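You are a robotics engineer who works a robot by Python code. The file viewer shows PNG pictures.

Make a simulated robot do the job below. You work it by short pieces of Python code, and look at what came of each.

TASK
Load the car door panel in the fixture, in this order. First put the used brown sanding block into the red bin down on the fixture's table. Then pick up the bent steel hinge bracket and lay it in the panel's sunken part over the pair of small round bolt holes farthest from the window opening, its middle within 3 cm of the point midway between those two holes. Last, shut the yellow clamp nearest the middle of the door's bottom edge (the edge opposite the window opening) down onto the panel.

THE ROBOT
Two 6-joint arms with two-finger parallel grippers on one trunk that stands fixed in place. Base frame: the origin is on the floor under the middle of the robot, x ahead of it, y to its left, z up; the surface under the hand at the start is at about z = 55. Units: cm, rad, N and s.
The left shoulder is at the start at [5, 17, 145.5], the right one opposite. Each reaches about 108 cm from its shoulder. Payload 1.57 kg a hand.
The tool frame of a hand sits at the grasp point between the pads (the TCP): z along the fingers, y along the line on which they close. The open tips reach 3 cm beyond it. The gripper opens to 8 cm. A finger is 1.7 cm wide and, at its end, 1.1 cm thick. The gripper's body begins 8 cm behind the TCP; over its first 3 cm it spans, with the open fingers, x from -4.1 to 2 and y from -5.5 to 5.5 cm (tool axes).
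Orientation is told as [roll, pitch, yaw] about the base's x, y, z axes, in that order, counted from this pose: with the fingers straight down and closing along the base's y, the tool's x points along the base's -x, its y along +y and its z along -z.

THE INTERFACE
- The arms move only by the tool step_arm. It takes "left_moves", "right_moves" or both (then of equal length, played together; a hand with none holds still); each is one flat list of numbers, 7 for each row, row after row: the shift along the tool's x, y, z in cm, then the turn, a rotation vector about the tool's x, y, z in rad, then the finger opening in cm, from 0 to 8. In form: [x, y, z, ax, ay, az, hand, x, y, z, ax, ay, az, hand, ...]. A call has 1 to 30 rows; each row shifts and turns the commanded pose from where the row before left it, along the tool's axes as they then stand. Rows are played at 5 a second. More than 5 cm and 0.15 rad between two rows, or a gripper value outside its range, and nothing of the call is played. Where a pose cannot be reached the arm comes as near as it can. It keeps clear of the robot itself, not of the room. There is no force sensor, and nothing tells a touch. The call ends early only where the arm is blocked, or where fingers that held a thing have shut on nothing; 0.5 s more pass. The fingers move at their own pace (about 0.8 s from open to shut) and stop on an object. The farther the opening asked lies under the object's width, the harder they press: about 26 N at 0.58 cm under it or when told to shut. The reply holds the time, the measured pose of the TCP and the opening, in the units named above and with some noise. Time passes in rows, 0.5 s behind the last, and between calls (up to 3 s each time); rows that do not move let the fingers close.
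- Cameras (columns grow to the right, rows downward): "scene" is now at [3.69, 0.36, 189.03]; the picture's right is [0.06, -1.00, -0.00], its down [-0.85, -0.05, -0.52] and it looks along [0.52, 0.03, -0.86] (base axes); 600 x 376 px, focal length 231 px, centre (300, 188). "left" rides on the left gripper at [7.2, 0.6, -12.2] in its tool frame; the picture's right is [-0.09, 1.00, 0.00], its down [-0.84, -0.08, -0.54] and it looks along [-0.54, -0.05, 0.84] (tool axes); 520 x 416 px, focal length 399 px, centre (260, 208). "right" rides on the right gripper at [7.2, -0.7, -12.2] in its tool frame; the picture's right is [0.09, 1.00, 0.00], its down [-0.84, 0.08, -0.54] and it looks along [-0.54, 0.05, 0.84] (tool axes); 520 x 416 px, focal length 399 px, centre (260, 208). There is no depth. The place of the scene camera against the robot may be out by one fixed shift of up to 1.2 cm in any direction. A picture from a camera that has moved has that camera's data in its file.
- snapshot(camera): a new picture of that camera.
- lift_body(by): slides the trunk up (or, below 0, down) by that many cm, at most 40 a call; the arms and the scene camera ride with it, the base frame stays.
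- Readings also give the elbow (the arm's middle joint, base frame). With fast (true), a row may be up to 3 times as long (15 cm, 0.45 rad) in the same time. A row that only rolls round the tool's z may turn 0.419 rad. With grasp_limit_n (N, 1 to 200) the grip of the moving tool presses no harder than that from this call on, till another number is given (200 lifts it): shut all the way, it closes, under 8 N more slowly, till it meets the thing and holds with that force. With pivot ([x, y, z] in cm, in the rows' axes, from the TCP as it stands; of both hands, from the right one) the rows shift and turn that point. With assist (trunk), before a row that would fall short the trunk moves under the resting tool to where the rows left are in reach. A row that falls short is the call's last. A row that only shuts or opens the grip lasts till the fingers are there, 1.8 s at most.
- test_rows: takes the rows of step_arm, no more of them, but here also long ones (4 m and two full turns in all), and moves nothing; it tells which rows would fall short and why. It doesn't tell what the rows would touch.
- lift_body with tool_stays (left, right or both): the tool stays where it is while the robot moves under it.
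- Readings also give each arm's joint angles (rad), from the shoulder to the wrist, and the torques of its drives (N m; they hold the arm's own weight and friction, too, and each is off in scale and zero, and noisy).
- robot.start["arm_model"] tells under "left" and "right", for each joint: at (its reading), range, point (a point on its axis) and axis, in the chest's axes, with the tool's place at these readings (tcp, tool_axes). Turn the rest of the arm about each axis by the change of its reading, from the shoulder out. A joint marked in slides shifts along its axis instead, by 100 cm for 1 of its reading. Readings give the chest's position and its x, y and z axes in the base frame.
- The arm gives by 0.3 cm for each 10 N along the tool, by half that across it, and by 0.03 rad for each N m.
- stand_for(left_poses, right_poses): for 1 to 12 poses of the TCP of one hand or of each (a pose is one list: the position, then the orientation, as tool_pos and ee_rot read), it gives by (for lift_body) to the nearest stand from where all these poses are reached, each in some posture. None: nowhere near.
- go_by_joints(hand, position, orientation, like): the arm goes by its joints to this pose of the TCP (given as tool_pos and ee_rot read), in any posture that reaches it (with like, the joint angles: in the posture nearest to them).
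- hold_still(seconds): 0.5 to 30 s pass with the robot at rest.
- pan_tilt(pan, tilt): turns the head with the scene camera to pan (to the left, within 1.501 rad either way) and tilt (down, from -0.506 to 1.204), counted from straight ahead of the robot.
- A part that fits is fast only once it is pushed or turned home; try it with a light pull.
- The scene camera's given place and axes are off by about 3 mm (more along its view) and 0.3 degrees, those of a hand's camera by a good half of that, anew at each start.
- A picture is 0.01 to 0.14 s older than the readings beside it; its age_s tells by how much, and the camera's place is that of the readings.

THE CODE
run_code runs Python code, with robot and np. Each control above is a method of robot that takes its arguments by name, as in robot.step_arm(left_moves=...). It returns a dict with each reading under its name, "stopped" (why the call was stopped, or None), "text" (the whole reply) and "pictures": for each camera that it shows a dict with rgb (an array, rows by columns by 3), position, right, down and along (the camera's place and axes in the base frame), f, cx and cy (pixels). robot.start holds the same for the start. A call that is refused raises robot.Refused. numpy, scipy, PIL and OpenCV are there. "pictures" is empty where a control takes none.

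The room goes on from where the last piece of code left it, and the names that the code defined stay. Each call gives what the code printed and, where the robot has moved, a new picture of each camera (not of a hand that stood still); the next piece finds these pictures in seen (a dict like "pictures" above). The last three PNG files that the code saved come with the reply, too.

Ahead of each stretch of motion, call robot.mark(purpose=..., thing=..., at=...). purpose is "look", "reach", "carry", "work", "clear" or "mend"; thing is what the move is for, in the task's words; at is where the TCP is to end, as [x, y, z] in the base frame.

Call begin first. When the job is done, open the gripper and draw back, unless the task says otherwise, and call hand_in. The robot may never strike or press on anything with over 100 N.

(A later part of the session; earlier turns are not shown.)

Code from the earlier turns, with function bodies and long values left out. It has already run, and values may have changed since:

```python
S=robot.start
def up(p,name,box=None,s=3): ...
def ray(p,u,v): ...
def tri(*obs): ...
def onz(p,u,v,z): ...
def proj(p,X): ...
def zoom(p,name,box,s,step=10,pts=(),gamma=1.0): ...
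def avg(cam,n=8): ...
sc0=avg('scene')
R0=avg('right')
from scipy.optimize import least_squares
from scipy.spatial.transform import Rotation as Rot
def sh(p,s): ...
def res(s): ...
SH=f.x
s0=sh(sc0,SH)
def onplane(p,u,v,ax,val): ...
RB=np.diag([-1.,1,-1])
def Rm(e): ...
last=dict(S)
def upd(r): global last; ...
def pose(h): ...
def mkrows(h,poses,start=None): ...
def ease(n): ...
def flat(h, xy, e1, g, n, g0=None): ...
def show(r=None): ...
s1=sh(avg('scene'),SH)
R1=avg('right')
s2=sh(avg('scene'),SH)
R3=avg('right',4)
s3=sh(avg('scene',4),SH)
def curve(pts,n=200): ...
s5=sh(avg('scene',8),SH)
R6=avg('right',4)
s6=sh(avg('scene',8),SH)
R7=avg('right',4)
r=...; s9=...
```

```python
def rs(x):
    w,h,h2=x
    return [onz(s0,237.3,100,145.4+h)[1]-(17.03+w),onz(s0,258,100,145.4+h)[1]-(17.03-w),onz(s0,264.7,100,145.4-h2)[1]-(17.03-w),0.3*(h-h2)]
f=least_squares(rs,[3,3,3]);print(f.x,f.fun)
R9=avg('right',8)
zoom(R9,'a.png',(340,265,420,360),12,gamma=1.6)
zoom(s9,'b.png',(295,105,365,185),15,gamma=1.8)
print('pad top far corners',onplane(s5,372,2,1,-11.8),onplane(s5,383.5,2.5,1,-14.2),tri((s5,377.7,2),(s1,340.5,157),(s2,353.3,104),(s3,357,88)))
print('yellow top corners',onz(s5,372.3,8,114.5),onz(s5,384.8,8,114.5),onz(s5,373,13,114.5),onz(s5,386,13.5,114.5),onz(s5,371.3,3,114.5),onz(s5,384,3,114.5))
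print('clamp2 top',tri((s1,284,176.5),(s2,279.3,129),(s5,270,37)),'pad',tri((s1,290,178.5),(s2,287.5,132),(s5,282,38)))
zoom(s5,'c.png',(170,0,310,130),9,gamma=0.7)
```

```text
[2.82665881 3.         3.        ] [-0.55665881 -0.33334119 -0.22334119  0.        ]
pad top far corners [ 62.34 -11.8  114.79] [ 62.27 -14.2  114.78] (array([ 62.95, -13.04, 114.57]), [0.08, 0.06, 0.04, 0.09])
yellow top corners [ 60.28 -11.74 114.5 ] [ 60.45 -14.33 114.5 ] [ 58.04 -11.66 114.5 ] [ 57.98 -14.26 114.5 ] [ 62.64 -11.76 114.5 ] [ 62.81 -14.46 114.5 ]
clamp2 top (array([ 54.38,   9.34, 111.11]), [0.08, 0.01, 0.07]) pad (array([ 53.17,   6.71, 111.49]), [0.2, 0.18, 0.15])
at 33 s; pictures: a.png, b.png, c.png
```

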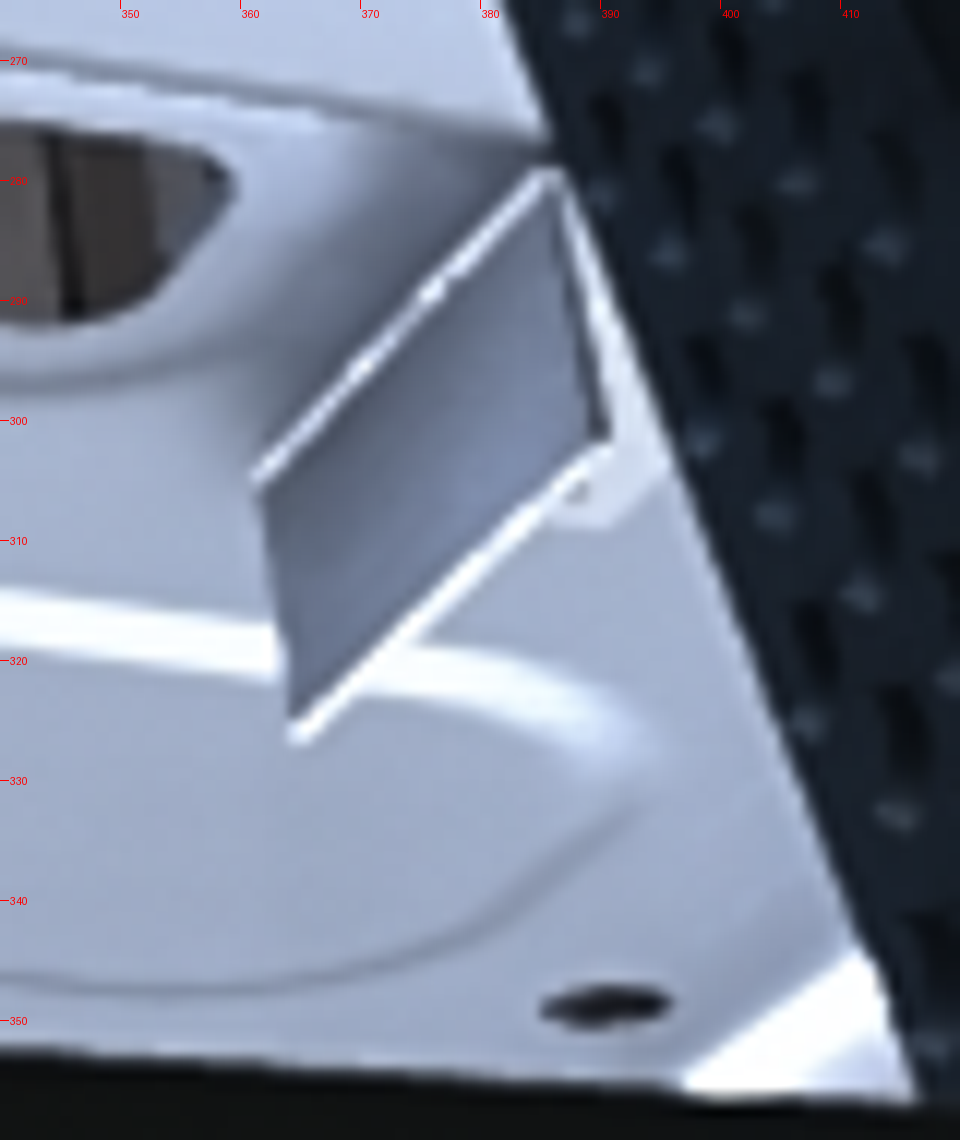

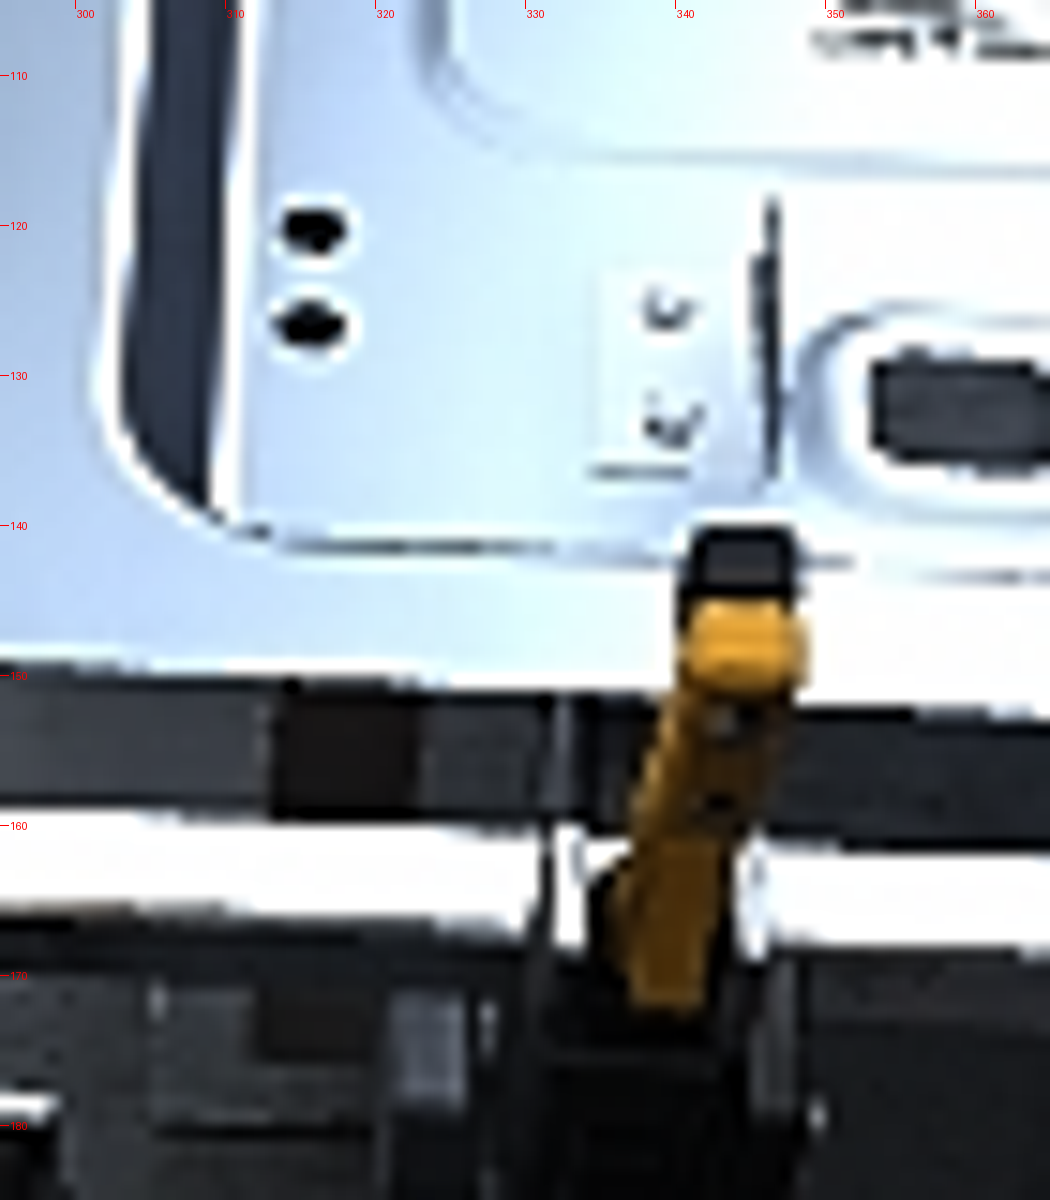

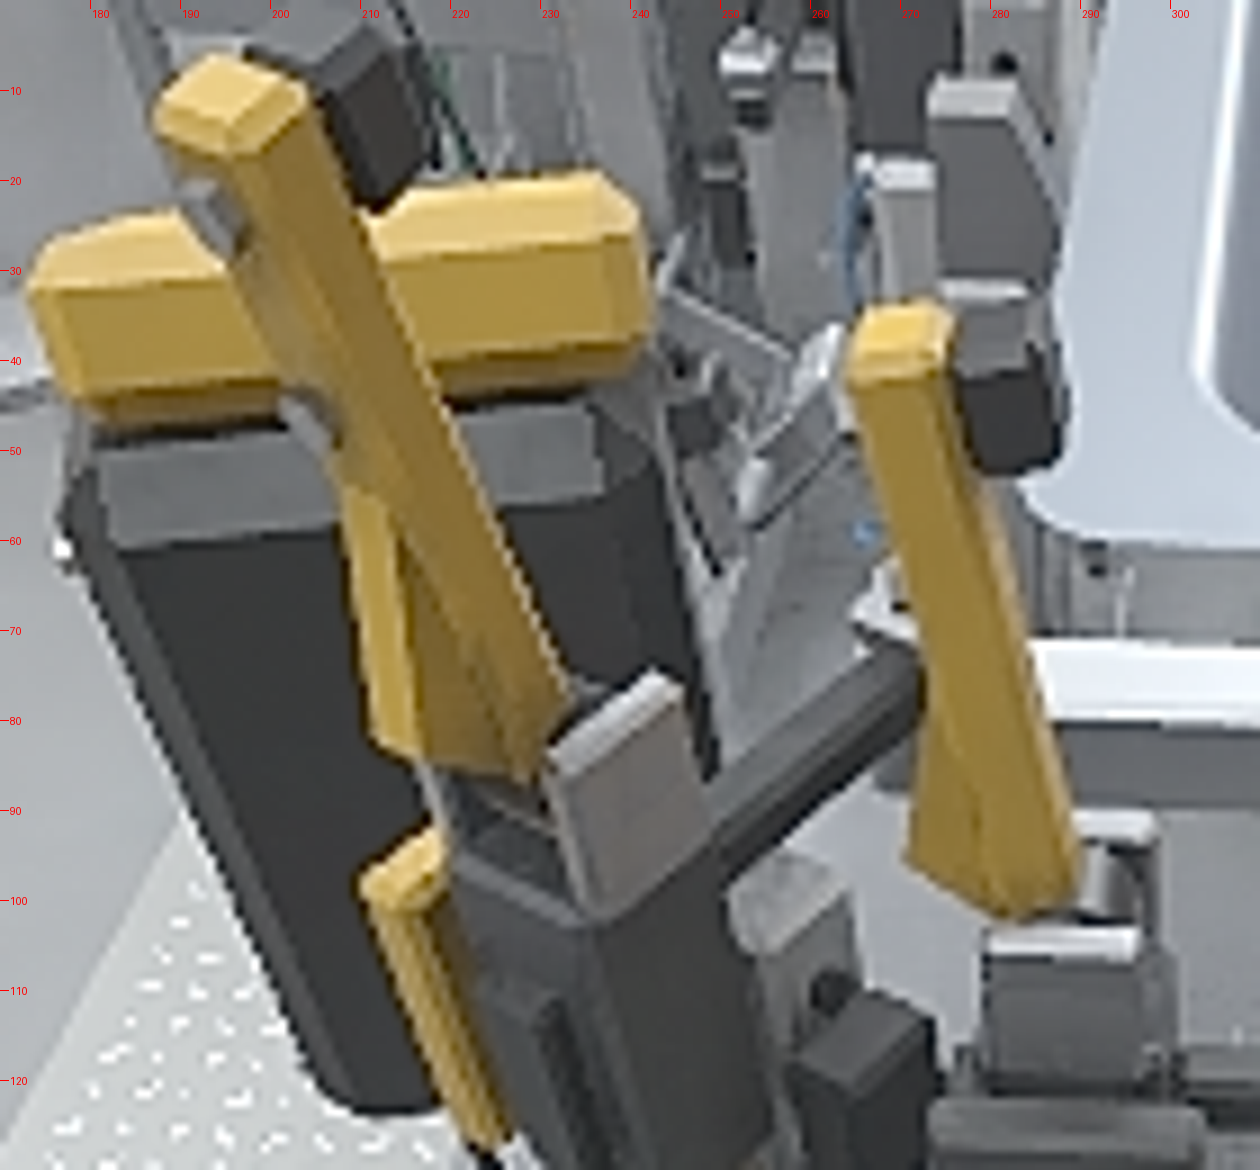

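```python
print('top far',tri((R9,365,326.7),(R1,452,27.5)),tri((R9,365,326.7),(R1,452,27.5),(s9,346.2,117.8)))
print('top near',tri((R9,390,301.8),(R0,479.5,278)),onplane(R9,390,301.8,0,88.9),onplane(R9,365,326.7,0,98.9))
print('heel',onz(R9,361,304.5,89.5),onz(R9,385,279,89.5),'hole check',onz(R9,390.5,348.7,89.1))
print('wall foot',onz(s9,311.5,123,89.1),onz(s9,309.7,123,89.6),'wall top',onz(s9,303.7,123,93.5))
print('door edge',[(z,onz(s0,400,167.5,z)[0],onz(s5,400,64,z)[0],onz(s6,400,17,z)[0]) for z in (93,93.5,94,94.5,95)])
def boxpts(lo,hi):
    g=np.meshgrid(*[np.linspace(a,b,7) for a,b in zip(lo,hi)]);return np.c_[g[0].ravel(),g[1].ravel(),g[2].ravel()]
OB={'c1':boxpts([58,-14.4,108],[63,-11.7,114.7]),'c2':boxpts([53,5.5,105],[55.7,10.6,111.3]),'c3':boxpts([48.3,18.5,108],[54,23,117.6])}
def clear(p,e,sy=17):
    W=np.array(p)-22*Rm(e)[:,2]; d=W[:2]-np.array([4.9,sy]); r=np.linalg.norm(d); d/=r; n=np.array([-d[1],d[0]])
    c2=28.7+min(24.4,(r-40)/2)+1
    out={}
    for k,P in OB.items():
        Q=P-np.array([4.9,sy,W[2]]); a=Q[:,:2]@d; b=np.abs(Q[:,:2]@n); c=np.abs(Q[:,2]); best=99
        for r0,r1,w,h in [(0,28,4.6,4.2),(28,c2,3.7,3.6),(c2,r-10,2.9,2.9),(r-10,r+3.6,3.7,3.7)]:
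            D=np.c_[np.maximum(r0-a,a-r1),b-w,c-h]
            best=min(best,(np.linalg.norm(np.maximum(D,0),axis=1)+np.minimum(D.max(1),0)).min())
        out[k]=round(float(best),2)
    return np.round(W,1),round(r,1),out
for p,e in [([93.3,-18.8,94.8],(0,-.35,0)),([93.3,-18.6,94.8],(0,-.35,-.17)),([93.3,-18.5,94.8],(-0.035,-.35,-.17)),([93.3,-18.5,94.8],(0,-.35,-.26)),([93.3,-18.5,94.8],(-0.03,-.32,-.2)),([97.7,-6,94.8],(0,-.35,0)),([97.7,-6,94.8],(-0.03,-.35,0))]:
    print(p,e,clear(p,e))
print('right',clear([93.5,-18.8,95],(0,-.25,0),-17),clear([97.9,-6,95],(0,-.25,0),-17))
```

```text
top far (array([ 99.05, -18.81,  93.52]), [0.11, 0.11]) (array([ 99.05, -18.75,  93.37]), [0.18, 0.12, 0.19])
top near (array([ 88.35, -19.42,  93.9 ]), [0.07, 0.07]) [ 88.9  -19.15  93.56] [ 98.9  -19.    93.58]
heel [ 98.43 -19.39  89.5 ] [ 88.71 -19.35  89.5 ] hole check [117.74  -3.65  89.1 ]
wall foot [98.32 -0.58 89.1 ] [97.73  0.39 89.6 ] wall top [93.37  3.46 93.5 ]
door edge [(93, np.float64(75.62), np.float64(77.5), np.float64(78.58)), (93.5, np.float64(75.24), np.float64(76.63), np.float64(77.34)), (94, np.float64(74.86), np.float64(75.77), np.float64(76.1)), (94.5, np.float64(74.48), np.float64(74.9), np.float64(74.86)), (95, np.float64(74.1), np.float64(74.04), np.float64(73.62))]
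[93.3, -18.8, 94.8] (0, -0.35, 0) (array([ 85.8, -18.8, 115.5]), np.float64(88.4), {'c1': -0.18, 'c2': 5.29, 'c3': 15.24})
[93.3, -18.6, 94.8] (0, -0.35, -0.17) (array([ 85.9, -17.3, 115.5]), np.float64(87.9), {'c1': 0.85, 'c2': 4.52, 'c3': 14.62})
[93.3, -18.5, 94.8] (-0.035, -0.35, -0.17) (array([ 86. , -16.5, 115.5]), np.float64(87.7), {'c1': 1.47, 'c2': 4.06, 'c3': 14.24})
[93.3, -18.5, 94.8] (0, -0.35, -0.26) (array([ 86. , -16.6, 115.5]), np.float64(87.8), {'c1': 1.41, 'c2': 4.1, 'c3': 14.28})
[93.3, -18.5, 94.8] (-0.03, -0.32, -0.2) (array([ 86.7, -16.5, 115.7]), np.float64(88.3), {'c1': 1.64, 'c2': 3.96, 'c3': 14.14})
[97.7, -6, 94.8] (0, -0.35, 0) (array([ 90.2,  -6. , 115.5]), np.float64(88.3), {'c1': 9.68, 'c2': 0.57, 'c3': 9.05})
[97.7, -6, 94.8] (-0.03, -0.35, 0) (array([ 90.2,  -5.3, 115.5]), np.float64(88.1), {'c1': 10.14, 'c2': 0.56, 'c3': 8.75})
right (array([ 88.1, -18.8, 116.3]), np.float64(83.2), {'c1': 0.85, 'c2': 19.89, 'c3': 32.73}) (array([ 92.5,  -6. , 116.3]), np.float64(88.2), {'c1': -1.23, 'c2': 12.37, 'c3': 25.4})
at 33 s; pictures: none, as the robot has not moved
```

```python
def bez(h,ctrl,xy,e1,g,n,g0=None):
    p,e=pose(h); wz=(p-22*Rm(e)[:,2])[2]; out=[]
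    for s in ease(n):
        f=e+(np.array(e1)-e)*s; q=(1-s)**2*p[:2]+2*s*(1-s)*np.array(ctrl)+s*s*np.array(xy)
        out.append((np.r_[q,wz+22*Rm(f)[2,2]],f,g if g0 is None else g0+(g-g0)*min(1,2*s)))
    return out
EG=(0,-0.315,-0.12);PG=[92.5,-17.6,94.7]
print(clear(PG,EG),clear([96.9,-6.3,94.8],(0,-.315,0)))
lm=mkrows('left',bez('left',(70,30),PG[:2],EG,5.0,26,8.0))
t=robot.test_rows(left_moves=lm)['text'];print(t)
if 'every' in t:
    robot.mark(purpose='reach',thing='bent steel hinge bracket',at=PG)
    r=upd(robot.step_arm(left_moves=lm));print(r['left_tool_pos'],r['stopped'])
    L10=avg('left',4);s10=sh(avg('scene',4),SH)
    if r['stopped'] is None:
        r=upd(robot.lift_body(by=98.3-r['left_tool_pos'][2]));show()
        L11=avg('left',6);s11=sh(avg('scene',8),SH)
        zoom(L10,'a.png',(0,0,520,416),2,step=20,gamma=1.5)
        zoom(L11,'b.png',(0,0,520,416),2.5,step=20,gamma=1.5)
        zoom(s11,'c.png',(270,30,410,160),9,gamma=0.9)
```

```text
(array([ 85.7, -16.8, 115.6]), np.float64(87.6), {'c1': 1.18, 'c2': 4.3, 'c3': 14.42}) (array([ 90.1,  -6.3, 115.7]), np.float64(88.3), {'c1': 9.45, 'c2': 0.82, 'c3': 9.2})
left hand would fall short: row 10, 17 (row 10: the arm can't take that pose from this posture; short by 2.1 cm and 0.0 rad; no clear posture reaches the last pose from here; with assist the robot looks for a place from which the rows are in reach)
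at 33 s; pictures: scene
```

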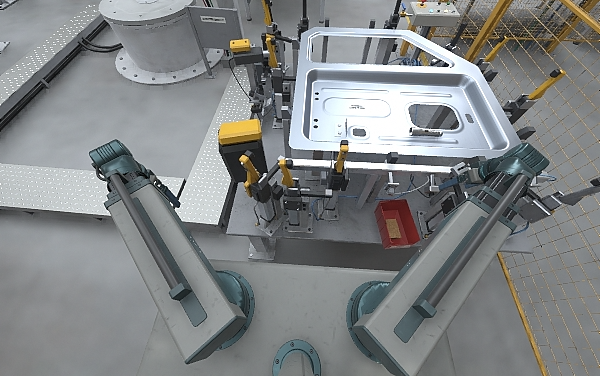

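```python
def bez2(st,ctrl,xy,e1,g,n,g0=None):
    p,e=map(np.array,st); wz=(p-22*Rm(e)[:,2])[2]; out=[]
    for s in ease(n):
        f=e+(np.array(e1)-e)*s; q=(1-s)**2*p[:2]+2*s*(1-s)*np.array(ctrl)+s*s*np.array(xy)
        out.append((np.r_[q,wz+22*Rm(f)[2,2]],f,g if g0 is None else g0+(g-g0)*min(1,2*s)))
    return out
print(np.round(np.array(lm).reshape(-1,7)[7:18],3))
for e0 in [(0.001,0.003,0),(0,0,0),(0.0005,0.0019,0)]:
  for n in (26,28,30):
    st=(pose('left')[0],np.array(e0,float))
    print(e0,n,robot.test_rows(left_moves=mkrows('left',bez2(st,(70,30),PG[:2],EG,5.0,n,8.0),st))['text'][:150])
```

```text
[[-2.988e+00 -2.047e+00  1.590e-01  0.000e+00 -1.400e-02  5.000e-03
   6.523e+00]
 [-3.114e+00 -2.285e+00  2.060e-01  1.000e-03 -1.500e-02  6.000e-03
   6.236e+00]
 [-3.201e+00 -2.517e+00  2.540e-01  1.000e-03 -1.600e-02  6.000e-03
   5.938e+00]
 [-3.250e+00 -2.738e+00  3.040e-01  1.000e-03 -1.600e-02  6.000e-03
   5.631e+00]
 [-3.266e+00 -2.944e+00  3.520e-01  1.000e-03 -1.700e-02  6.000e-03
   5.317e+00]
 [-3.248e+00 -3.128e+00  3.990e-01  1.000e-03 -1.700e-02  6.000e-03
   5.000e+00]
 [-3.200e+00 -3.285e+00  4.400e-01  1.000e-03 -1.700e-02  6.000e-03
   5.000e+00]
 [-3.123e+00 -3.408e+00  4.770e-01  1.000e-03 -1.700e-02  6.000e-03
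   5.000e+00]
 [-3.020e+00 -3.491e+00  5.060e-01  1.000e-03 -1.600e-02  6.000e-03
   5.000e+00]
 [-2.890e+00 -3.529e+00  5.270e-01  1.000e-03 -1.600e-02  6.000e-03
   5.000e+00]
 [-2.737e+00 -3.515e+00  5.380e-01  1.000e-03 -1.500e-02  6.000e-03
   5.000e+00]]
(0.001, 0.003, 0) 26 left hand would fall short: row 10, 17 (row 10: the arm can't take that pose from this posture; short by 2.1 cm and 0.0 rad; no clear posture reaches 
(0.001, 0.003, 0) 28 left hand would fall short: row 11, 18 (row 11: the arm can't take that pose from this posture; short by 2.9 cm and 0.017 rad; no clear posture reache
(0.001, 0.003, 0) 30 left hand would fall short: row 12, 20 (row 12: the arm can't take that pose from this posture; short by 2.4 cm and 0.017 rad; no clear posture reache
(0, 0, 0) 26 every row is in reach
(0, 0, 0) 28 every row is in reach
(0, 0, 0) 30 left hand would fall short: row 30 (row 30: joint 3 at its end (1 is at the shoulder); short by 1.2 cm and 0.0 rad; no clear posture reaches the last 
(0.0005, 0.0019, 0) 26 left hand would fall short: row 10 (row 10: the arm can't take that pose from this posture; short by 1.1 cm and 0.0 rad; no clear posture reaches the 
(0.0005, 0.0019, 0) 28 left hand would fall short: row 12, 18 (row 12: the arm can't take that pose from this posture; short by 3.0 cm and 0.017 rad; no clear posture reache
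(0.0005, 0.0019, 0) 30 left hand would fall short: row 13 (row 13: the arm can't take that pose from this posture; short by 1.3 cm and 0.0 rad; no clear posture reaches the
at 33 s; pictures: scene
```

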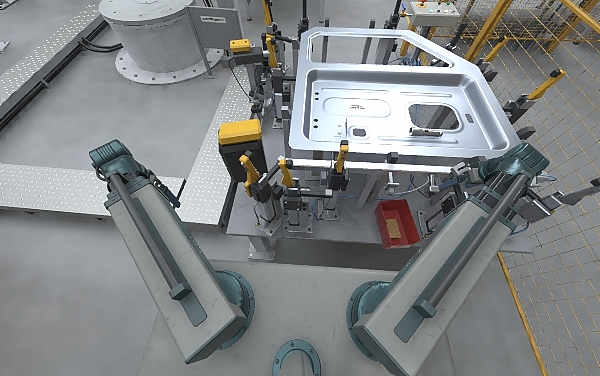

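```python
st=(pose('left')[0],np.zeros(3))
lp=bez2(st,(70,30),PG[:2],EG,5.0,26,8.0);lm=mkrows('left',lp,st)
t=robot.test_rows(left_moves=lm)['text'];print(t)
if 'every' in t:
    robot.mark(purpose='reach',thing='bent steel hinge bracket',at=PG)
    r=upd(robot.step_arm(left_moves=lm));print(r['left_tool_pos'],r['left_ee_rot'],r['stopped'],r['chest position'])
    L10=avg('left',4);s10=sh(avg('scene',4),SH)
    if r['stopped'] is None and np.linalg.norm(np.array(r['left_tool_pos'][:2])-PG[:2])<1:
        r=upd(robot.lift_body(by=98.3-r['left_tool_pos'][2]));show()
        L11=avg('left',6);s11=sh(avg('scene',8),SH)
        zoom(L10,'a.png',(0,0,520,416),2,step=20,gamma=1.5)
        zoom(L11,'b.png',(0,0,520,416),2.5,step=20,gamma=1.5)
        zoom(s11,'c.png',(270,30,410,160),9,gamma=0.9)
```

```text
every row is in reach
[53.35, 34.62, 113.62] [-0.003, -0.09, -0.031] None [0.07, -0.06, 135.52]
at 36 s; pictures: scene, left
```

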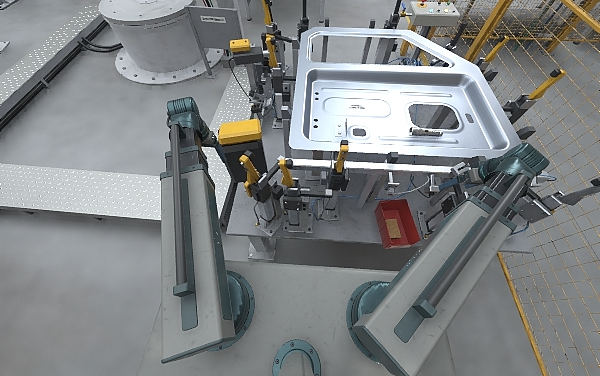

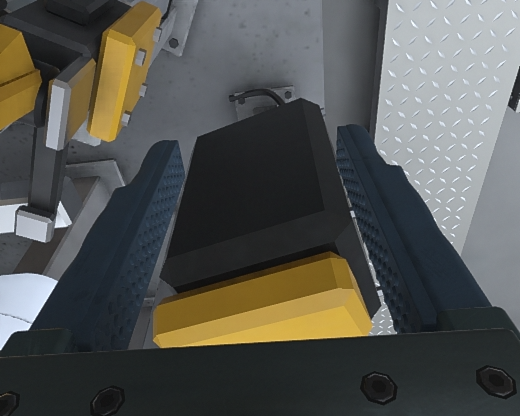

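```python
print(r['text'])
for i in range(6,11): print(i+1,np.round(lp[i][0],2),np.round(lp[i][1],3))
```

```text
clock: 35.9
left_tool_pos: [53.35, 34.62, 113.62]
left_ee_rot: [-0.003, -0.09, -0.031]
left_grip_width: 6.24
left_joint angles: [0.367, 0.0, 0.042, 0.052, 0.038, -1.489, -0.4]
left_joint torques: [0.45, 0.08, -0.23, -0.23, 0.07, 0.07, -0.04]
left_elbow: [41.76, 31.45, 135.83]
left hand out of reach, approached as far as the arm can: row 9 (row 9: the arm can't take that pose from this posture; short by 1.0 cm and 0.0 rad)
right_tool_pos: [45.98, -49.83, 114.47]
right_ee_rot: [-0.004, -0.3, 0.135]
right_grip_width: 7.98
right_joint angles: [0.773, 0.0, 0.028, 0.052, 0.239, -1.386, -0.932]
right_joint torques: [-0.39, 0.09, 0.07, -0.09, 0.21, 0.17, 0.0]
right_elbow: [32.28, -43.61, 135.52]
left joints allow a turn about the tool's z of: [2.618, -3.316]
trunk travel left (down, up): [-86.2, 10.8]
chest position: [0.07, -0.06, 135.52]
chest axes: [[1.0, -0.0001, -0.0008], [0.0001, 1.0, 0.0002], [0.0008, -0.0002, 1.0]]
head pan, tilt: [0.063, 1.026]
7 [ 48.24  38.62 113.59] [ 0.    -0.063 -0.024]
8 [ 51.18  36.5  113.62] [ 0.    -0.078 -0.03 ]
9 [ 54.24  34.12 113.64] [ 0.    -0.093 -0.035]
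10 [ 57.36  31.5  113.68] [ 0.    -0.108 -0.041]
11 [ 60.5   28.62 113.72] [ 0.    -0.124 -0.047]
at 36 s; pictures: none, as the robot has not moved
```

```python
def fkR(h):
    m=S['arm_model'][h];q=np.array(last[h+'_joint angles']);R=np.array(m['tool_axes']).T.copy();p=np.array(m['tcp'],float)
    for i in range(6,-1,-1):
        a=np.array(m['axis'][i]);d=q[i]-m['at'][i]
        if np.linalg.norm(a)<.5: continue
        if m['slides'][i]: p=p+100*d*a
        else:
            T=Rot.from_rotvec(a*d).as_matrix();o=np.array(m['point'][i]);p=o+T@(p-o);R=T@R
    C=np.array(last['chest axes']).T
    return C@p+np.array(last['chest position']),Rot.from_matrix(C@R@RB).as_euler('xyz')
def nomE(h):
    q=last[h+'_joint angles'];s=1 if h=='left' else -1
    R=Rot.from_rotvec([0,0,s*q[0]])*Rot.from_rotvec([-s*q[4],0,0])*Rot.from_rotvec([0,-(q[5]+np.pi/2),0])*Rot.from_rotvec([0,0,s*q[6]])
    return R.as_euler('xyz')
print(fkR('left'),nomE('left'),pose('left'))
p=pose('left')[0];e=nomE('left')
for dz in (-1,-.5,-.3,-.2,-.15,-.1,-.05,0,.05,.1,.15,.2,.3,.5,1):
    ps=[(p+[2,-2,dz],e,6.24),(p+[5,-5,dz],e,6.24),(p+[8,-8,dz],e,6.24)]
    print(dz,robot.test_rows(left_moves=mkrows('left',ps,(p,e)))['text'][:140])
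```

```text
(array([ 52.95191628,  34.59941569, 113.70668746]), array([-0.0034686 , -0.09087583, -0.03137503])) [-0.00321041 -0.09011736 -0.03130006] (array([ 53.35,  34.62, 113.62]), array([-0.003, -0.09 , -0.031]))
-1 left hand would fall short: row 1 (row 1: the arm can't take that pose from this posture; short by 2.4 cm and 0.0 rad; no clear posture reac
-0.5 left hand would fall short: row 1 (row 1: the arm can't take that pose from this posture; short by 1.6 cm and 0.0 rad; no clear posture reac
-0.3 left hand would fall short: row 2 (row 2: the arm can't take that pose from this posture; short by 2.1 cm and 0.0 rad; no clear posture reac
-0.2 left hand would fall short: row 3 (row 3: the arm can't take that pose from this posture; short by 1.1 cm and 0.0 rad; no clear posture reac
-0.15 every row is in reach
-0.1 every row is in reach
-0.05 every row is in reach
0 every row is in reach
0.05 every row is in reach
0.1 every row is in reach
0.15 every row is in reach
0.2 left hand would fall short: row 1 (row 1: the arm can't take that pose from this posture; short by 1.0 cm and 0.0 rad; another posture of th
0.3 left hand would fall short: row 1 (row 1: the arm can't take that pose from this posture; short by 1.9 cm and 0.0 rad; no clear posture reac
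0.5 left hand would fall short: row 1 (row 1: the arm can't take that pose from this posture; short by 2.0 cm and 0.0 rad; no clear posture reac
1 left hand would fall short: row 1 (row 1: the arm can't take that pose from this posture; short by 2.9 cm and 0.0 rad; no clear posture reac
at 36 s; pictures: scene
```

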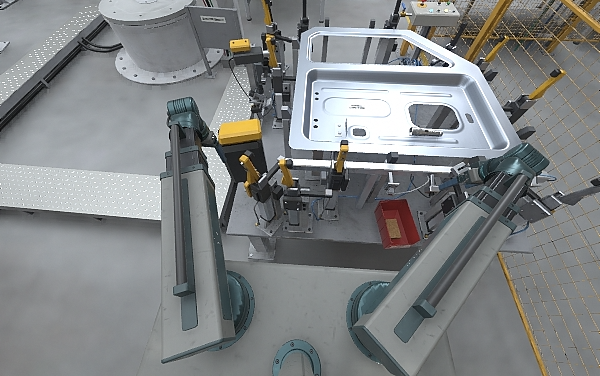

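```python
import time
from scipy.ndimage import distance_transform_edt
def stt(h): return (pose(h)[0],nomE(h))
def tune(h,ps,st,A=np.arange(-.15,.151,.05),B=np.arange(-.4,.401,.05),verbose=True):
    P=np.array([st[0]]+[p for p,_,_ in ps]);d=np.cumsum(np.linalg.norm(np.diff(P,axis=0),axis=1));d=d/max(d[-1],1e-6)
    def mk(a,b): return mkrows(h,[(np.array(p)+[0,0,a+(b-a)*s],e,g) for (p,e,g),s in zip(ps,d)],st)
    G=np.array([['every' in robot.test_rows(**{h+'_moves':mk(a,b)})['text'] for b in B] for a in A])
    if verbose: print('\n'.join(''.join('#' if x else '.' for x in row) for row in G))
    if not G.any(): return None
    D=distance_transform_edt(np.pad(G,1))[1:-1,1:-1];I=np.argwhere(D>=D.max()-1e-6);i,j=I[np.argmin(np.linalg.norm(I-I.mean(0),axis=1))]
    print('dz',round(A[i],2),round(B[j],2),'margin',D.max())
    return mk(A[i],B[j])
t0=time.time()
st=stt('left');lp=bez2(st,(76.5,16.5),PG[:2],EG,5.0,21,6.24)
lm=tune('left',lp,st);print(time.time()-t0,np.linalg.norm(np.array(lm).reshape(-1,7)[:,:3],axis=1).max())
print([np.round(p[:2],1).tolist() for p,_,_ in lp[:10]])
```

```text
.........########
.........########
.........########
.........########
..........#######
.........#######.
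..........#####..
dz 0.0 0.25 margin 3.605551275463989
48.715505599975586 4.313766406918487
[[54.1, 34.0], [55.3, 33.0], [56.9, 31.7], [58.8, 30.1], [60.9, 28.1], [63.2, 25.9], [65.7, 23.3], [68.2, 20.5], [70.8, 17.5], [73.4, 14.2]]
at 36 s; pictures: scene
```

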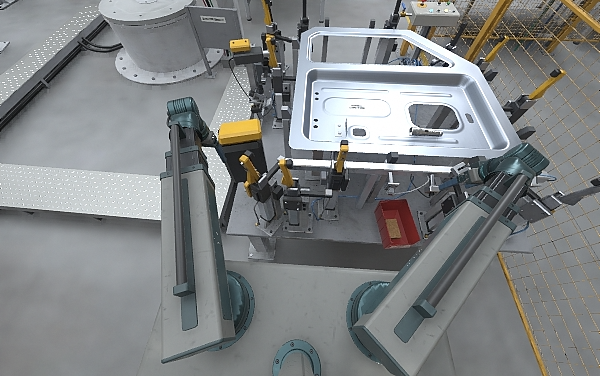

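```python
robot.mark(purpose='reach',thing='bent steel hinge bracket',at=PG)
r=upd(robot.step_arm(left_moves=lm));print(r['left_tool_pos'],r['left_ee_rot'],r['stopped'],r['chest position'],'out of reach' in r['text'])
L10=avg('left',4);s10=sh(avg('scene',4),SH)
if r['stopped'] is None and np.linalg.norm(np.array(r['left_tool_pos'][:2])-PG[:2])<1.5:
    r=upd(robot.lift_body(by=98.3-r['left_tool_pos'][2]));show()
    L11=avg('left',6);s11=sh(avg('scene',8),SH)
    zoom(L10,'a.png',(0,0,520,416),2,step=20,gamma=1.5)
    zoom(L11,'b.png',(0,0,520,416),2.5,step=20,gamma=1.5)
    zoom(s11,'c.png',(270,30,410,160),9,gamma=0.9)
```

```text
[92.45, -17.7, 114.57] [0.004, -0.317, -0.123] None [0.15, -0.12, 135.59] False
clock 42.9
stopped None
left_tool_pos [92.21, -17.78, 98.29]
left_ee_rot [0.004, -0.314, -0.121]
right_tool_pos [46.02, -49.91, 98.28]
right_ee_rot [-0.002, -0.3, 0.134]
left_grip_width 5.05
right_grip_width 7.98
right_joint angles [0.773, 0.0, 0.028, 0.052, 0.239, -1.386, -0.932]
right_joint torques [-0.23, 0.09, 0.4, 0.14, 0.16, 0.13, 0.02]
left_joint angles [-0.4, 0.0, 0.236, 0.236, -0.093, -1.269, 0.291]
left_joint torques [0.13, 0.06, 0.17, 0.17, 0.0, 0.17, -0.03]
chest position [0.19, -0.12, 119.33]
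at 43 s; pictures: scene, right, left, a.png, b.png, c.png
```

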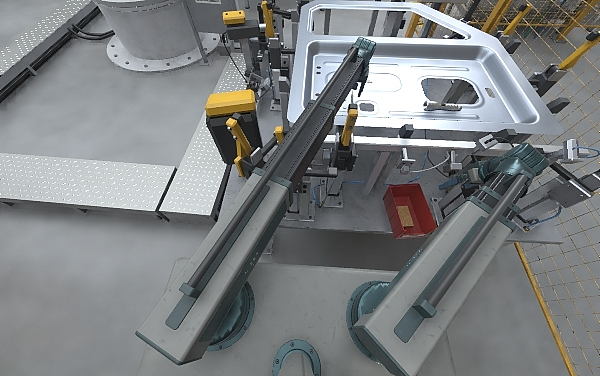

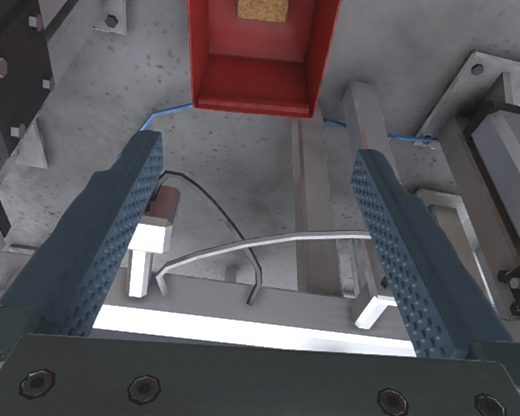

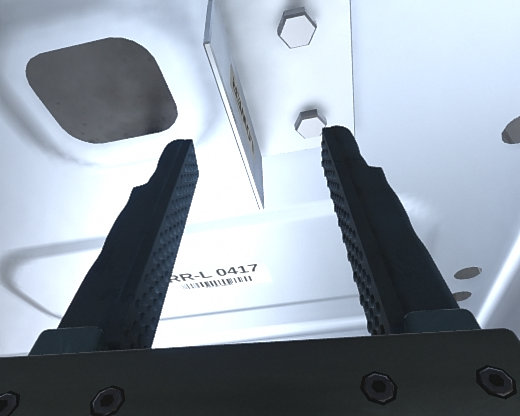

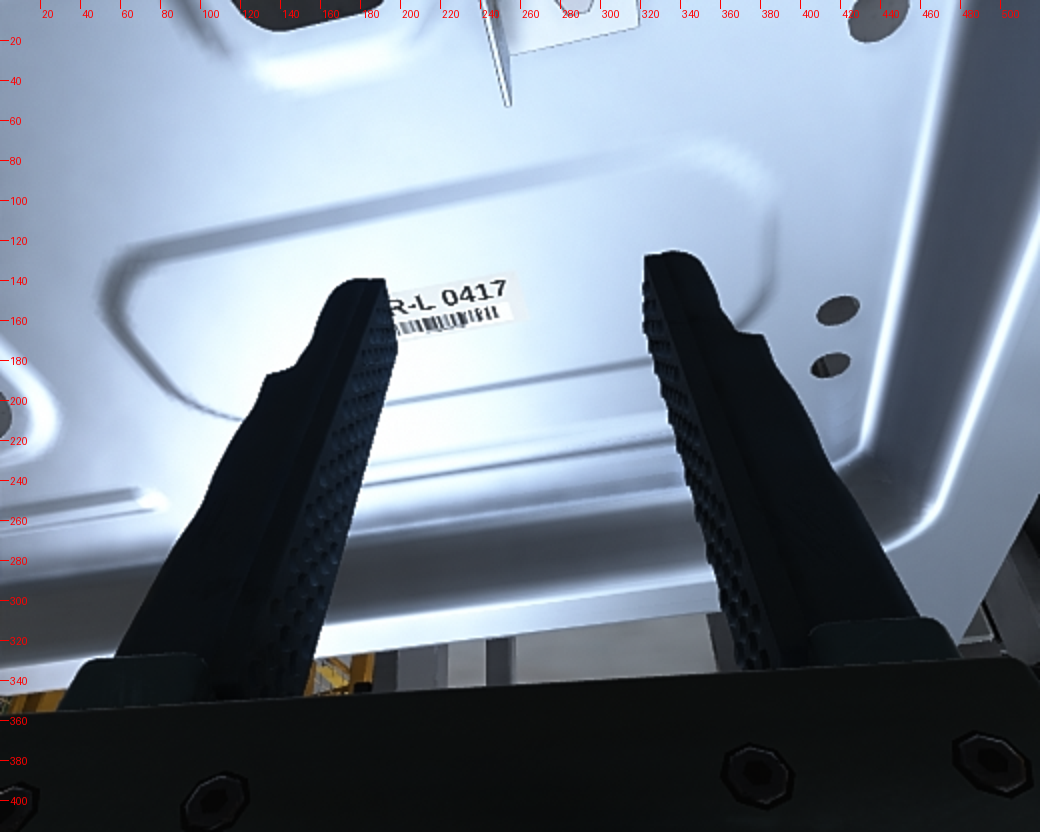

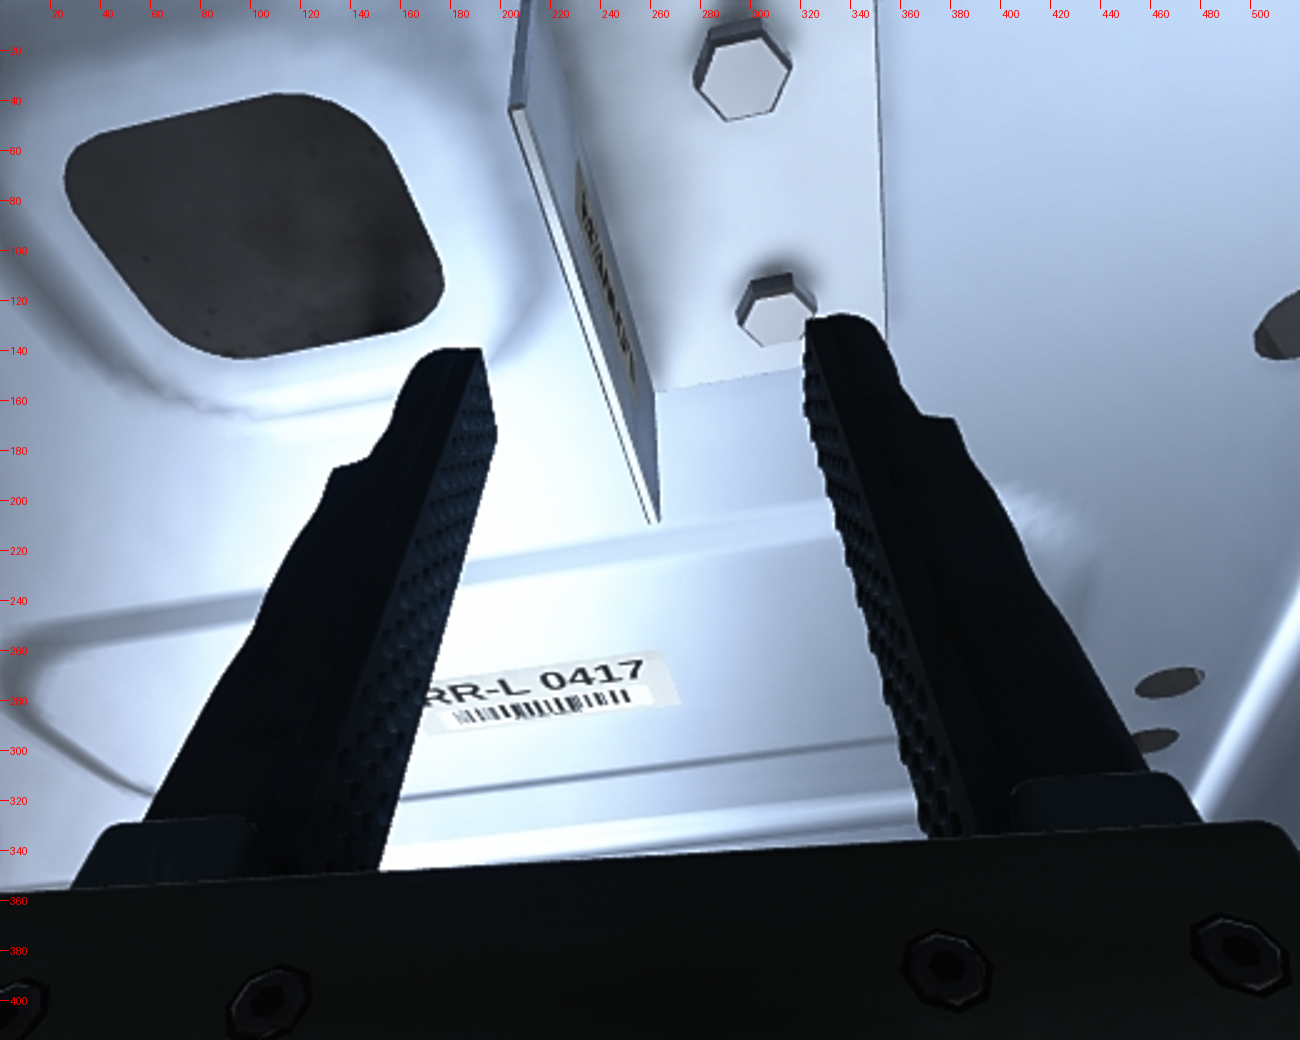

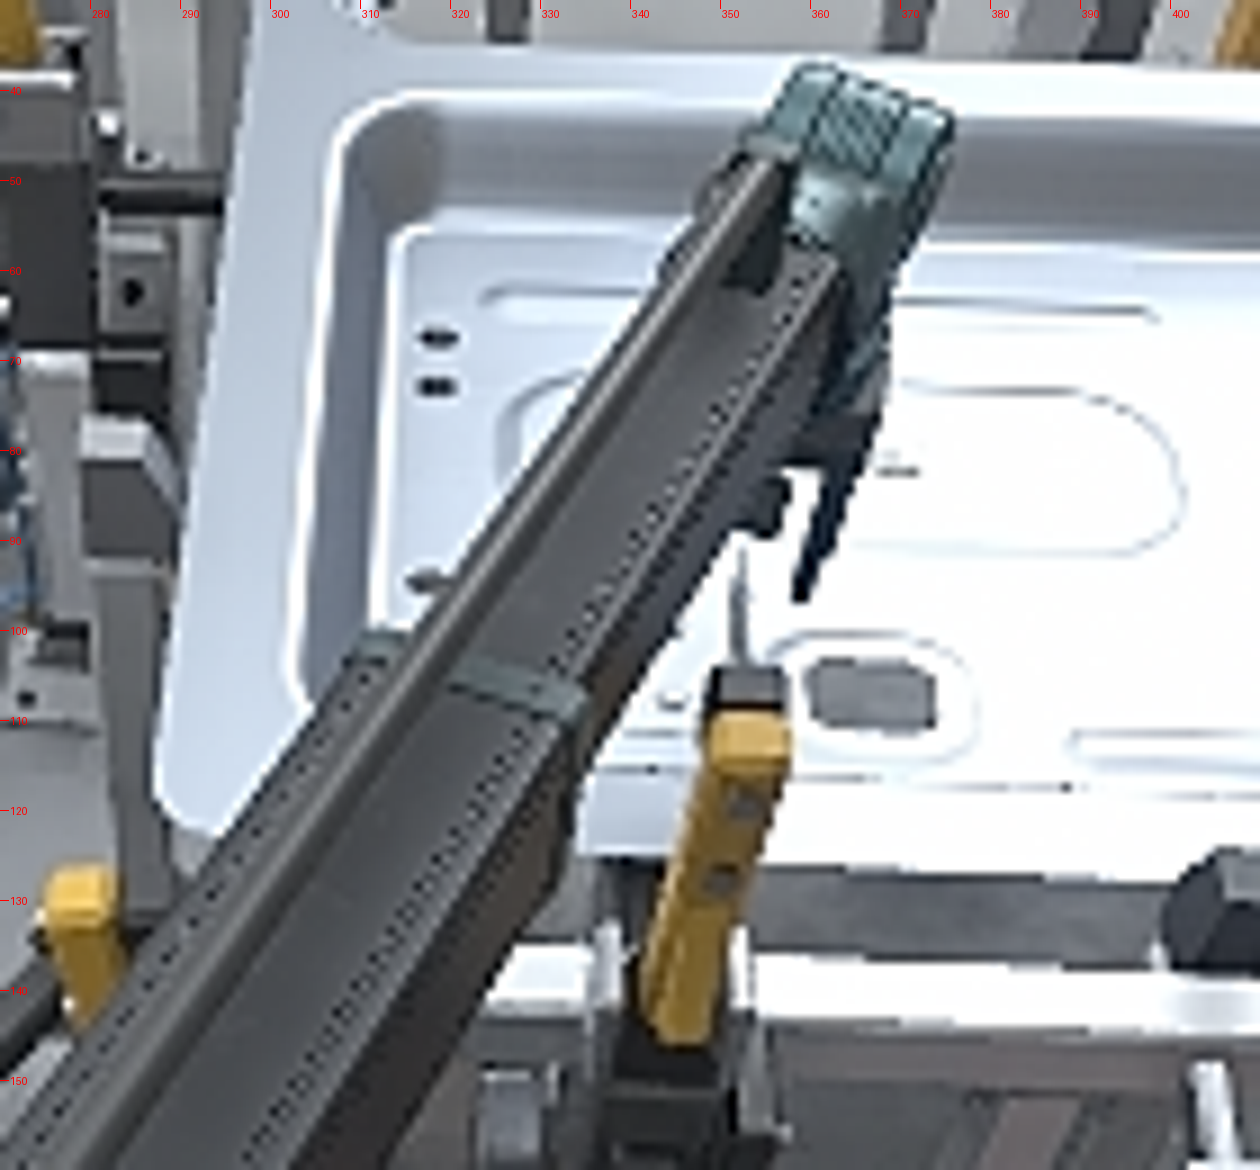

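```python
a,b=onz(s11,351,89.7,116.4),onz(s11,337,112,116.4);c=onz(s11,349,104,114.6)
d=(a-b)[:2];d/=np.linalg.norm(d);print(a,b,c,'gap',np.cross(np.r_[(c-b)[:2],0],np.r_[d,0])[2])
print(clear(*pose('left')))
print('top far',tri((L11,261.8,209),(L10,253.5,53)),tri((L11,261.8,209),(R1,452,27.5),(R9,365,326.7)))
print('top near',onz(L11,206.5,43,93.6),tri((L11,206.5,43),(R9,390,301.8)))
print('base',onz(L11,262,157,89.45),onz(L11,350,0,89.45),onz(L11,354,135,89.45),onz(L10,319,13,89.45))
print('bolts',onz(L11,297.5,31,90.2),onz(L11,311,127,90.2))
print('hole',onz(L10,438.5,8,89.1),'wall foot',onz(L10,468,10,89.1),onz(L10,475,10,89.4))
```

```text
[ 67.17 -12.33 116.4 ] [ 56.72  -7.76 116.4 ] [ 62.68 -11.82 114.6 ] gap 1.3317859804076546
(array([ 85.5, -17. , 119.2]), np.float64(87.5), {'c1': 1.86, 'c2': 6.19, 'c3': 14.58})
top far (array([ 98.99, -18.82,  93.62]), [0.07, 0.07]) (array([ 99.  , -18.86,  93.58]), [0.03, 0.12, 0.1])
top near [ 89.06 -18.89  93.6 ] (array([ 89.18, -18.95,  93.38]), [0.02, 0.02])
base [ 99.02 -18.74  89.45] [ 90.65 -13.03  89.45] [ 98.56 -13.07  89.45] [ 98.99 -12.88  89.45]
bolts [ 91.14 -15.5   90.2 ] [ 96.73 -15.51  90.2 ]
hole [101.02  -2.63  89.1 ] wall foot [ 1.0177e+02 -5.0000e-02  8.9100e+01] [101.74   0.42  89.4 ]
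at 43 s; pictures: none, as the robot has not moved
```

```python
r=upd(robot.lift_body(by=-3.7));print(r['left_tool_pos'],r['stopped'])
r=upd(robot.step_arm(left_moves=[0,0,0,0,0,0,0]));print(r['left_tool_pos'],r['left_ee_rot'],r['left_grip_width'],r['stopped'],r['chest position'],r['left_joint torques'])
gp=pose('left');gz=r['chest position'][2]
L12=avg('left',6);s12=sh(avg('scene',8),SH)
zoom(L12,'a.png',(0,0,520,416),2,step=20,gamma=1.5)
if r['stopped'] is None:
    robot.mark(purpose='carry',thing='bent steel hinge bracket',at=[96.6,-6.1,94.7])
    r=upd(robot.lift_body(by=3.5));show()
    L13=avg('left',6);s13=sh(avg('scene',8),SH)
    zoom(L13,'b.png',(0,0,520,416),2,step=20,gamma=1.5)
    zoom(s13,'c.png',(270,30,410,160),7,gamma=1.2)
```

```text
[92.23, -17.73, 94.57] None
[92.32, -17.72, 94.63] [0.007, -0.316, -0.122] 0.26 None [0.18, -0.14, 115.71] [0.25, 0.05, -0.59, -0.63, -0.11, 0.23, -0.02]
clock 46.4
stopped None
left_tool_pos [92.32, -17.74, 98.06]
left_ee_rot [0.007, -0.316, -0.122]
right_tool_pos [46.15, -49.91, 97.93]
right_ee_rot [-0.002, -0.298, 0.135]
left_grip_width 0.26
right_grip_width 7.98
right_joint angles [0.773, 0.0, 0.028, 0.052, 0.239, -1.386, -0.93]
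right_joint torques [-0.22, 0.1, 0.03, -0.09, 0.22, 0.24, 0.04]
left_joint angles [-0.4, 0.0, 0.236, 0.236, -0.096, -1.265, 0.291]
left_joint torques [-0.4, 0.06, 0.01, 0.11, -0.3, 0.35, 0.03]
chest position [0.19, -0.12, 119.19]
at 46 s; pictures: scene, left, a.png, b.png, c.png
```

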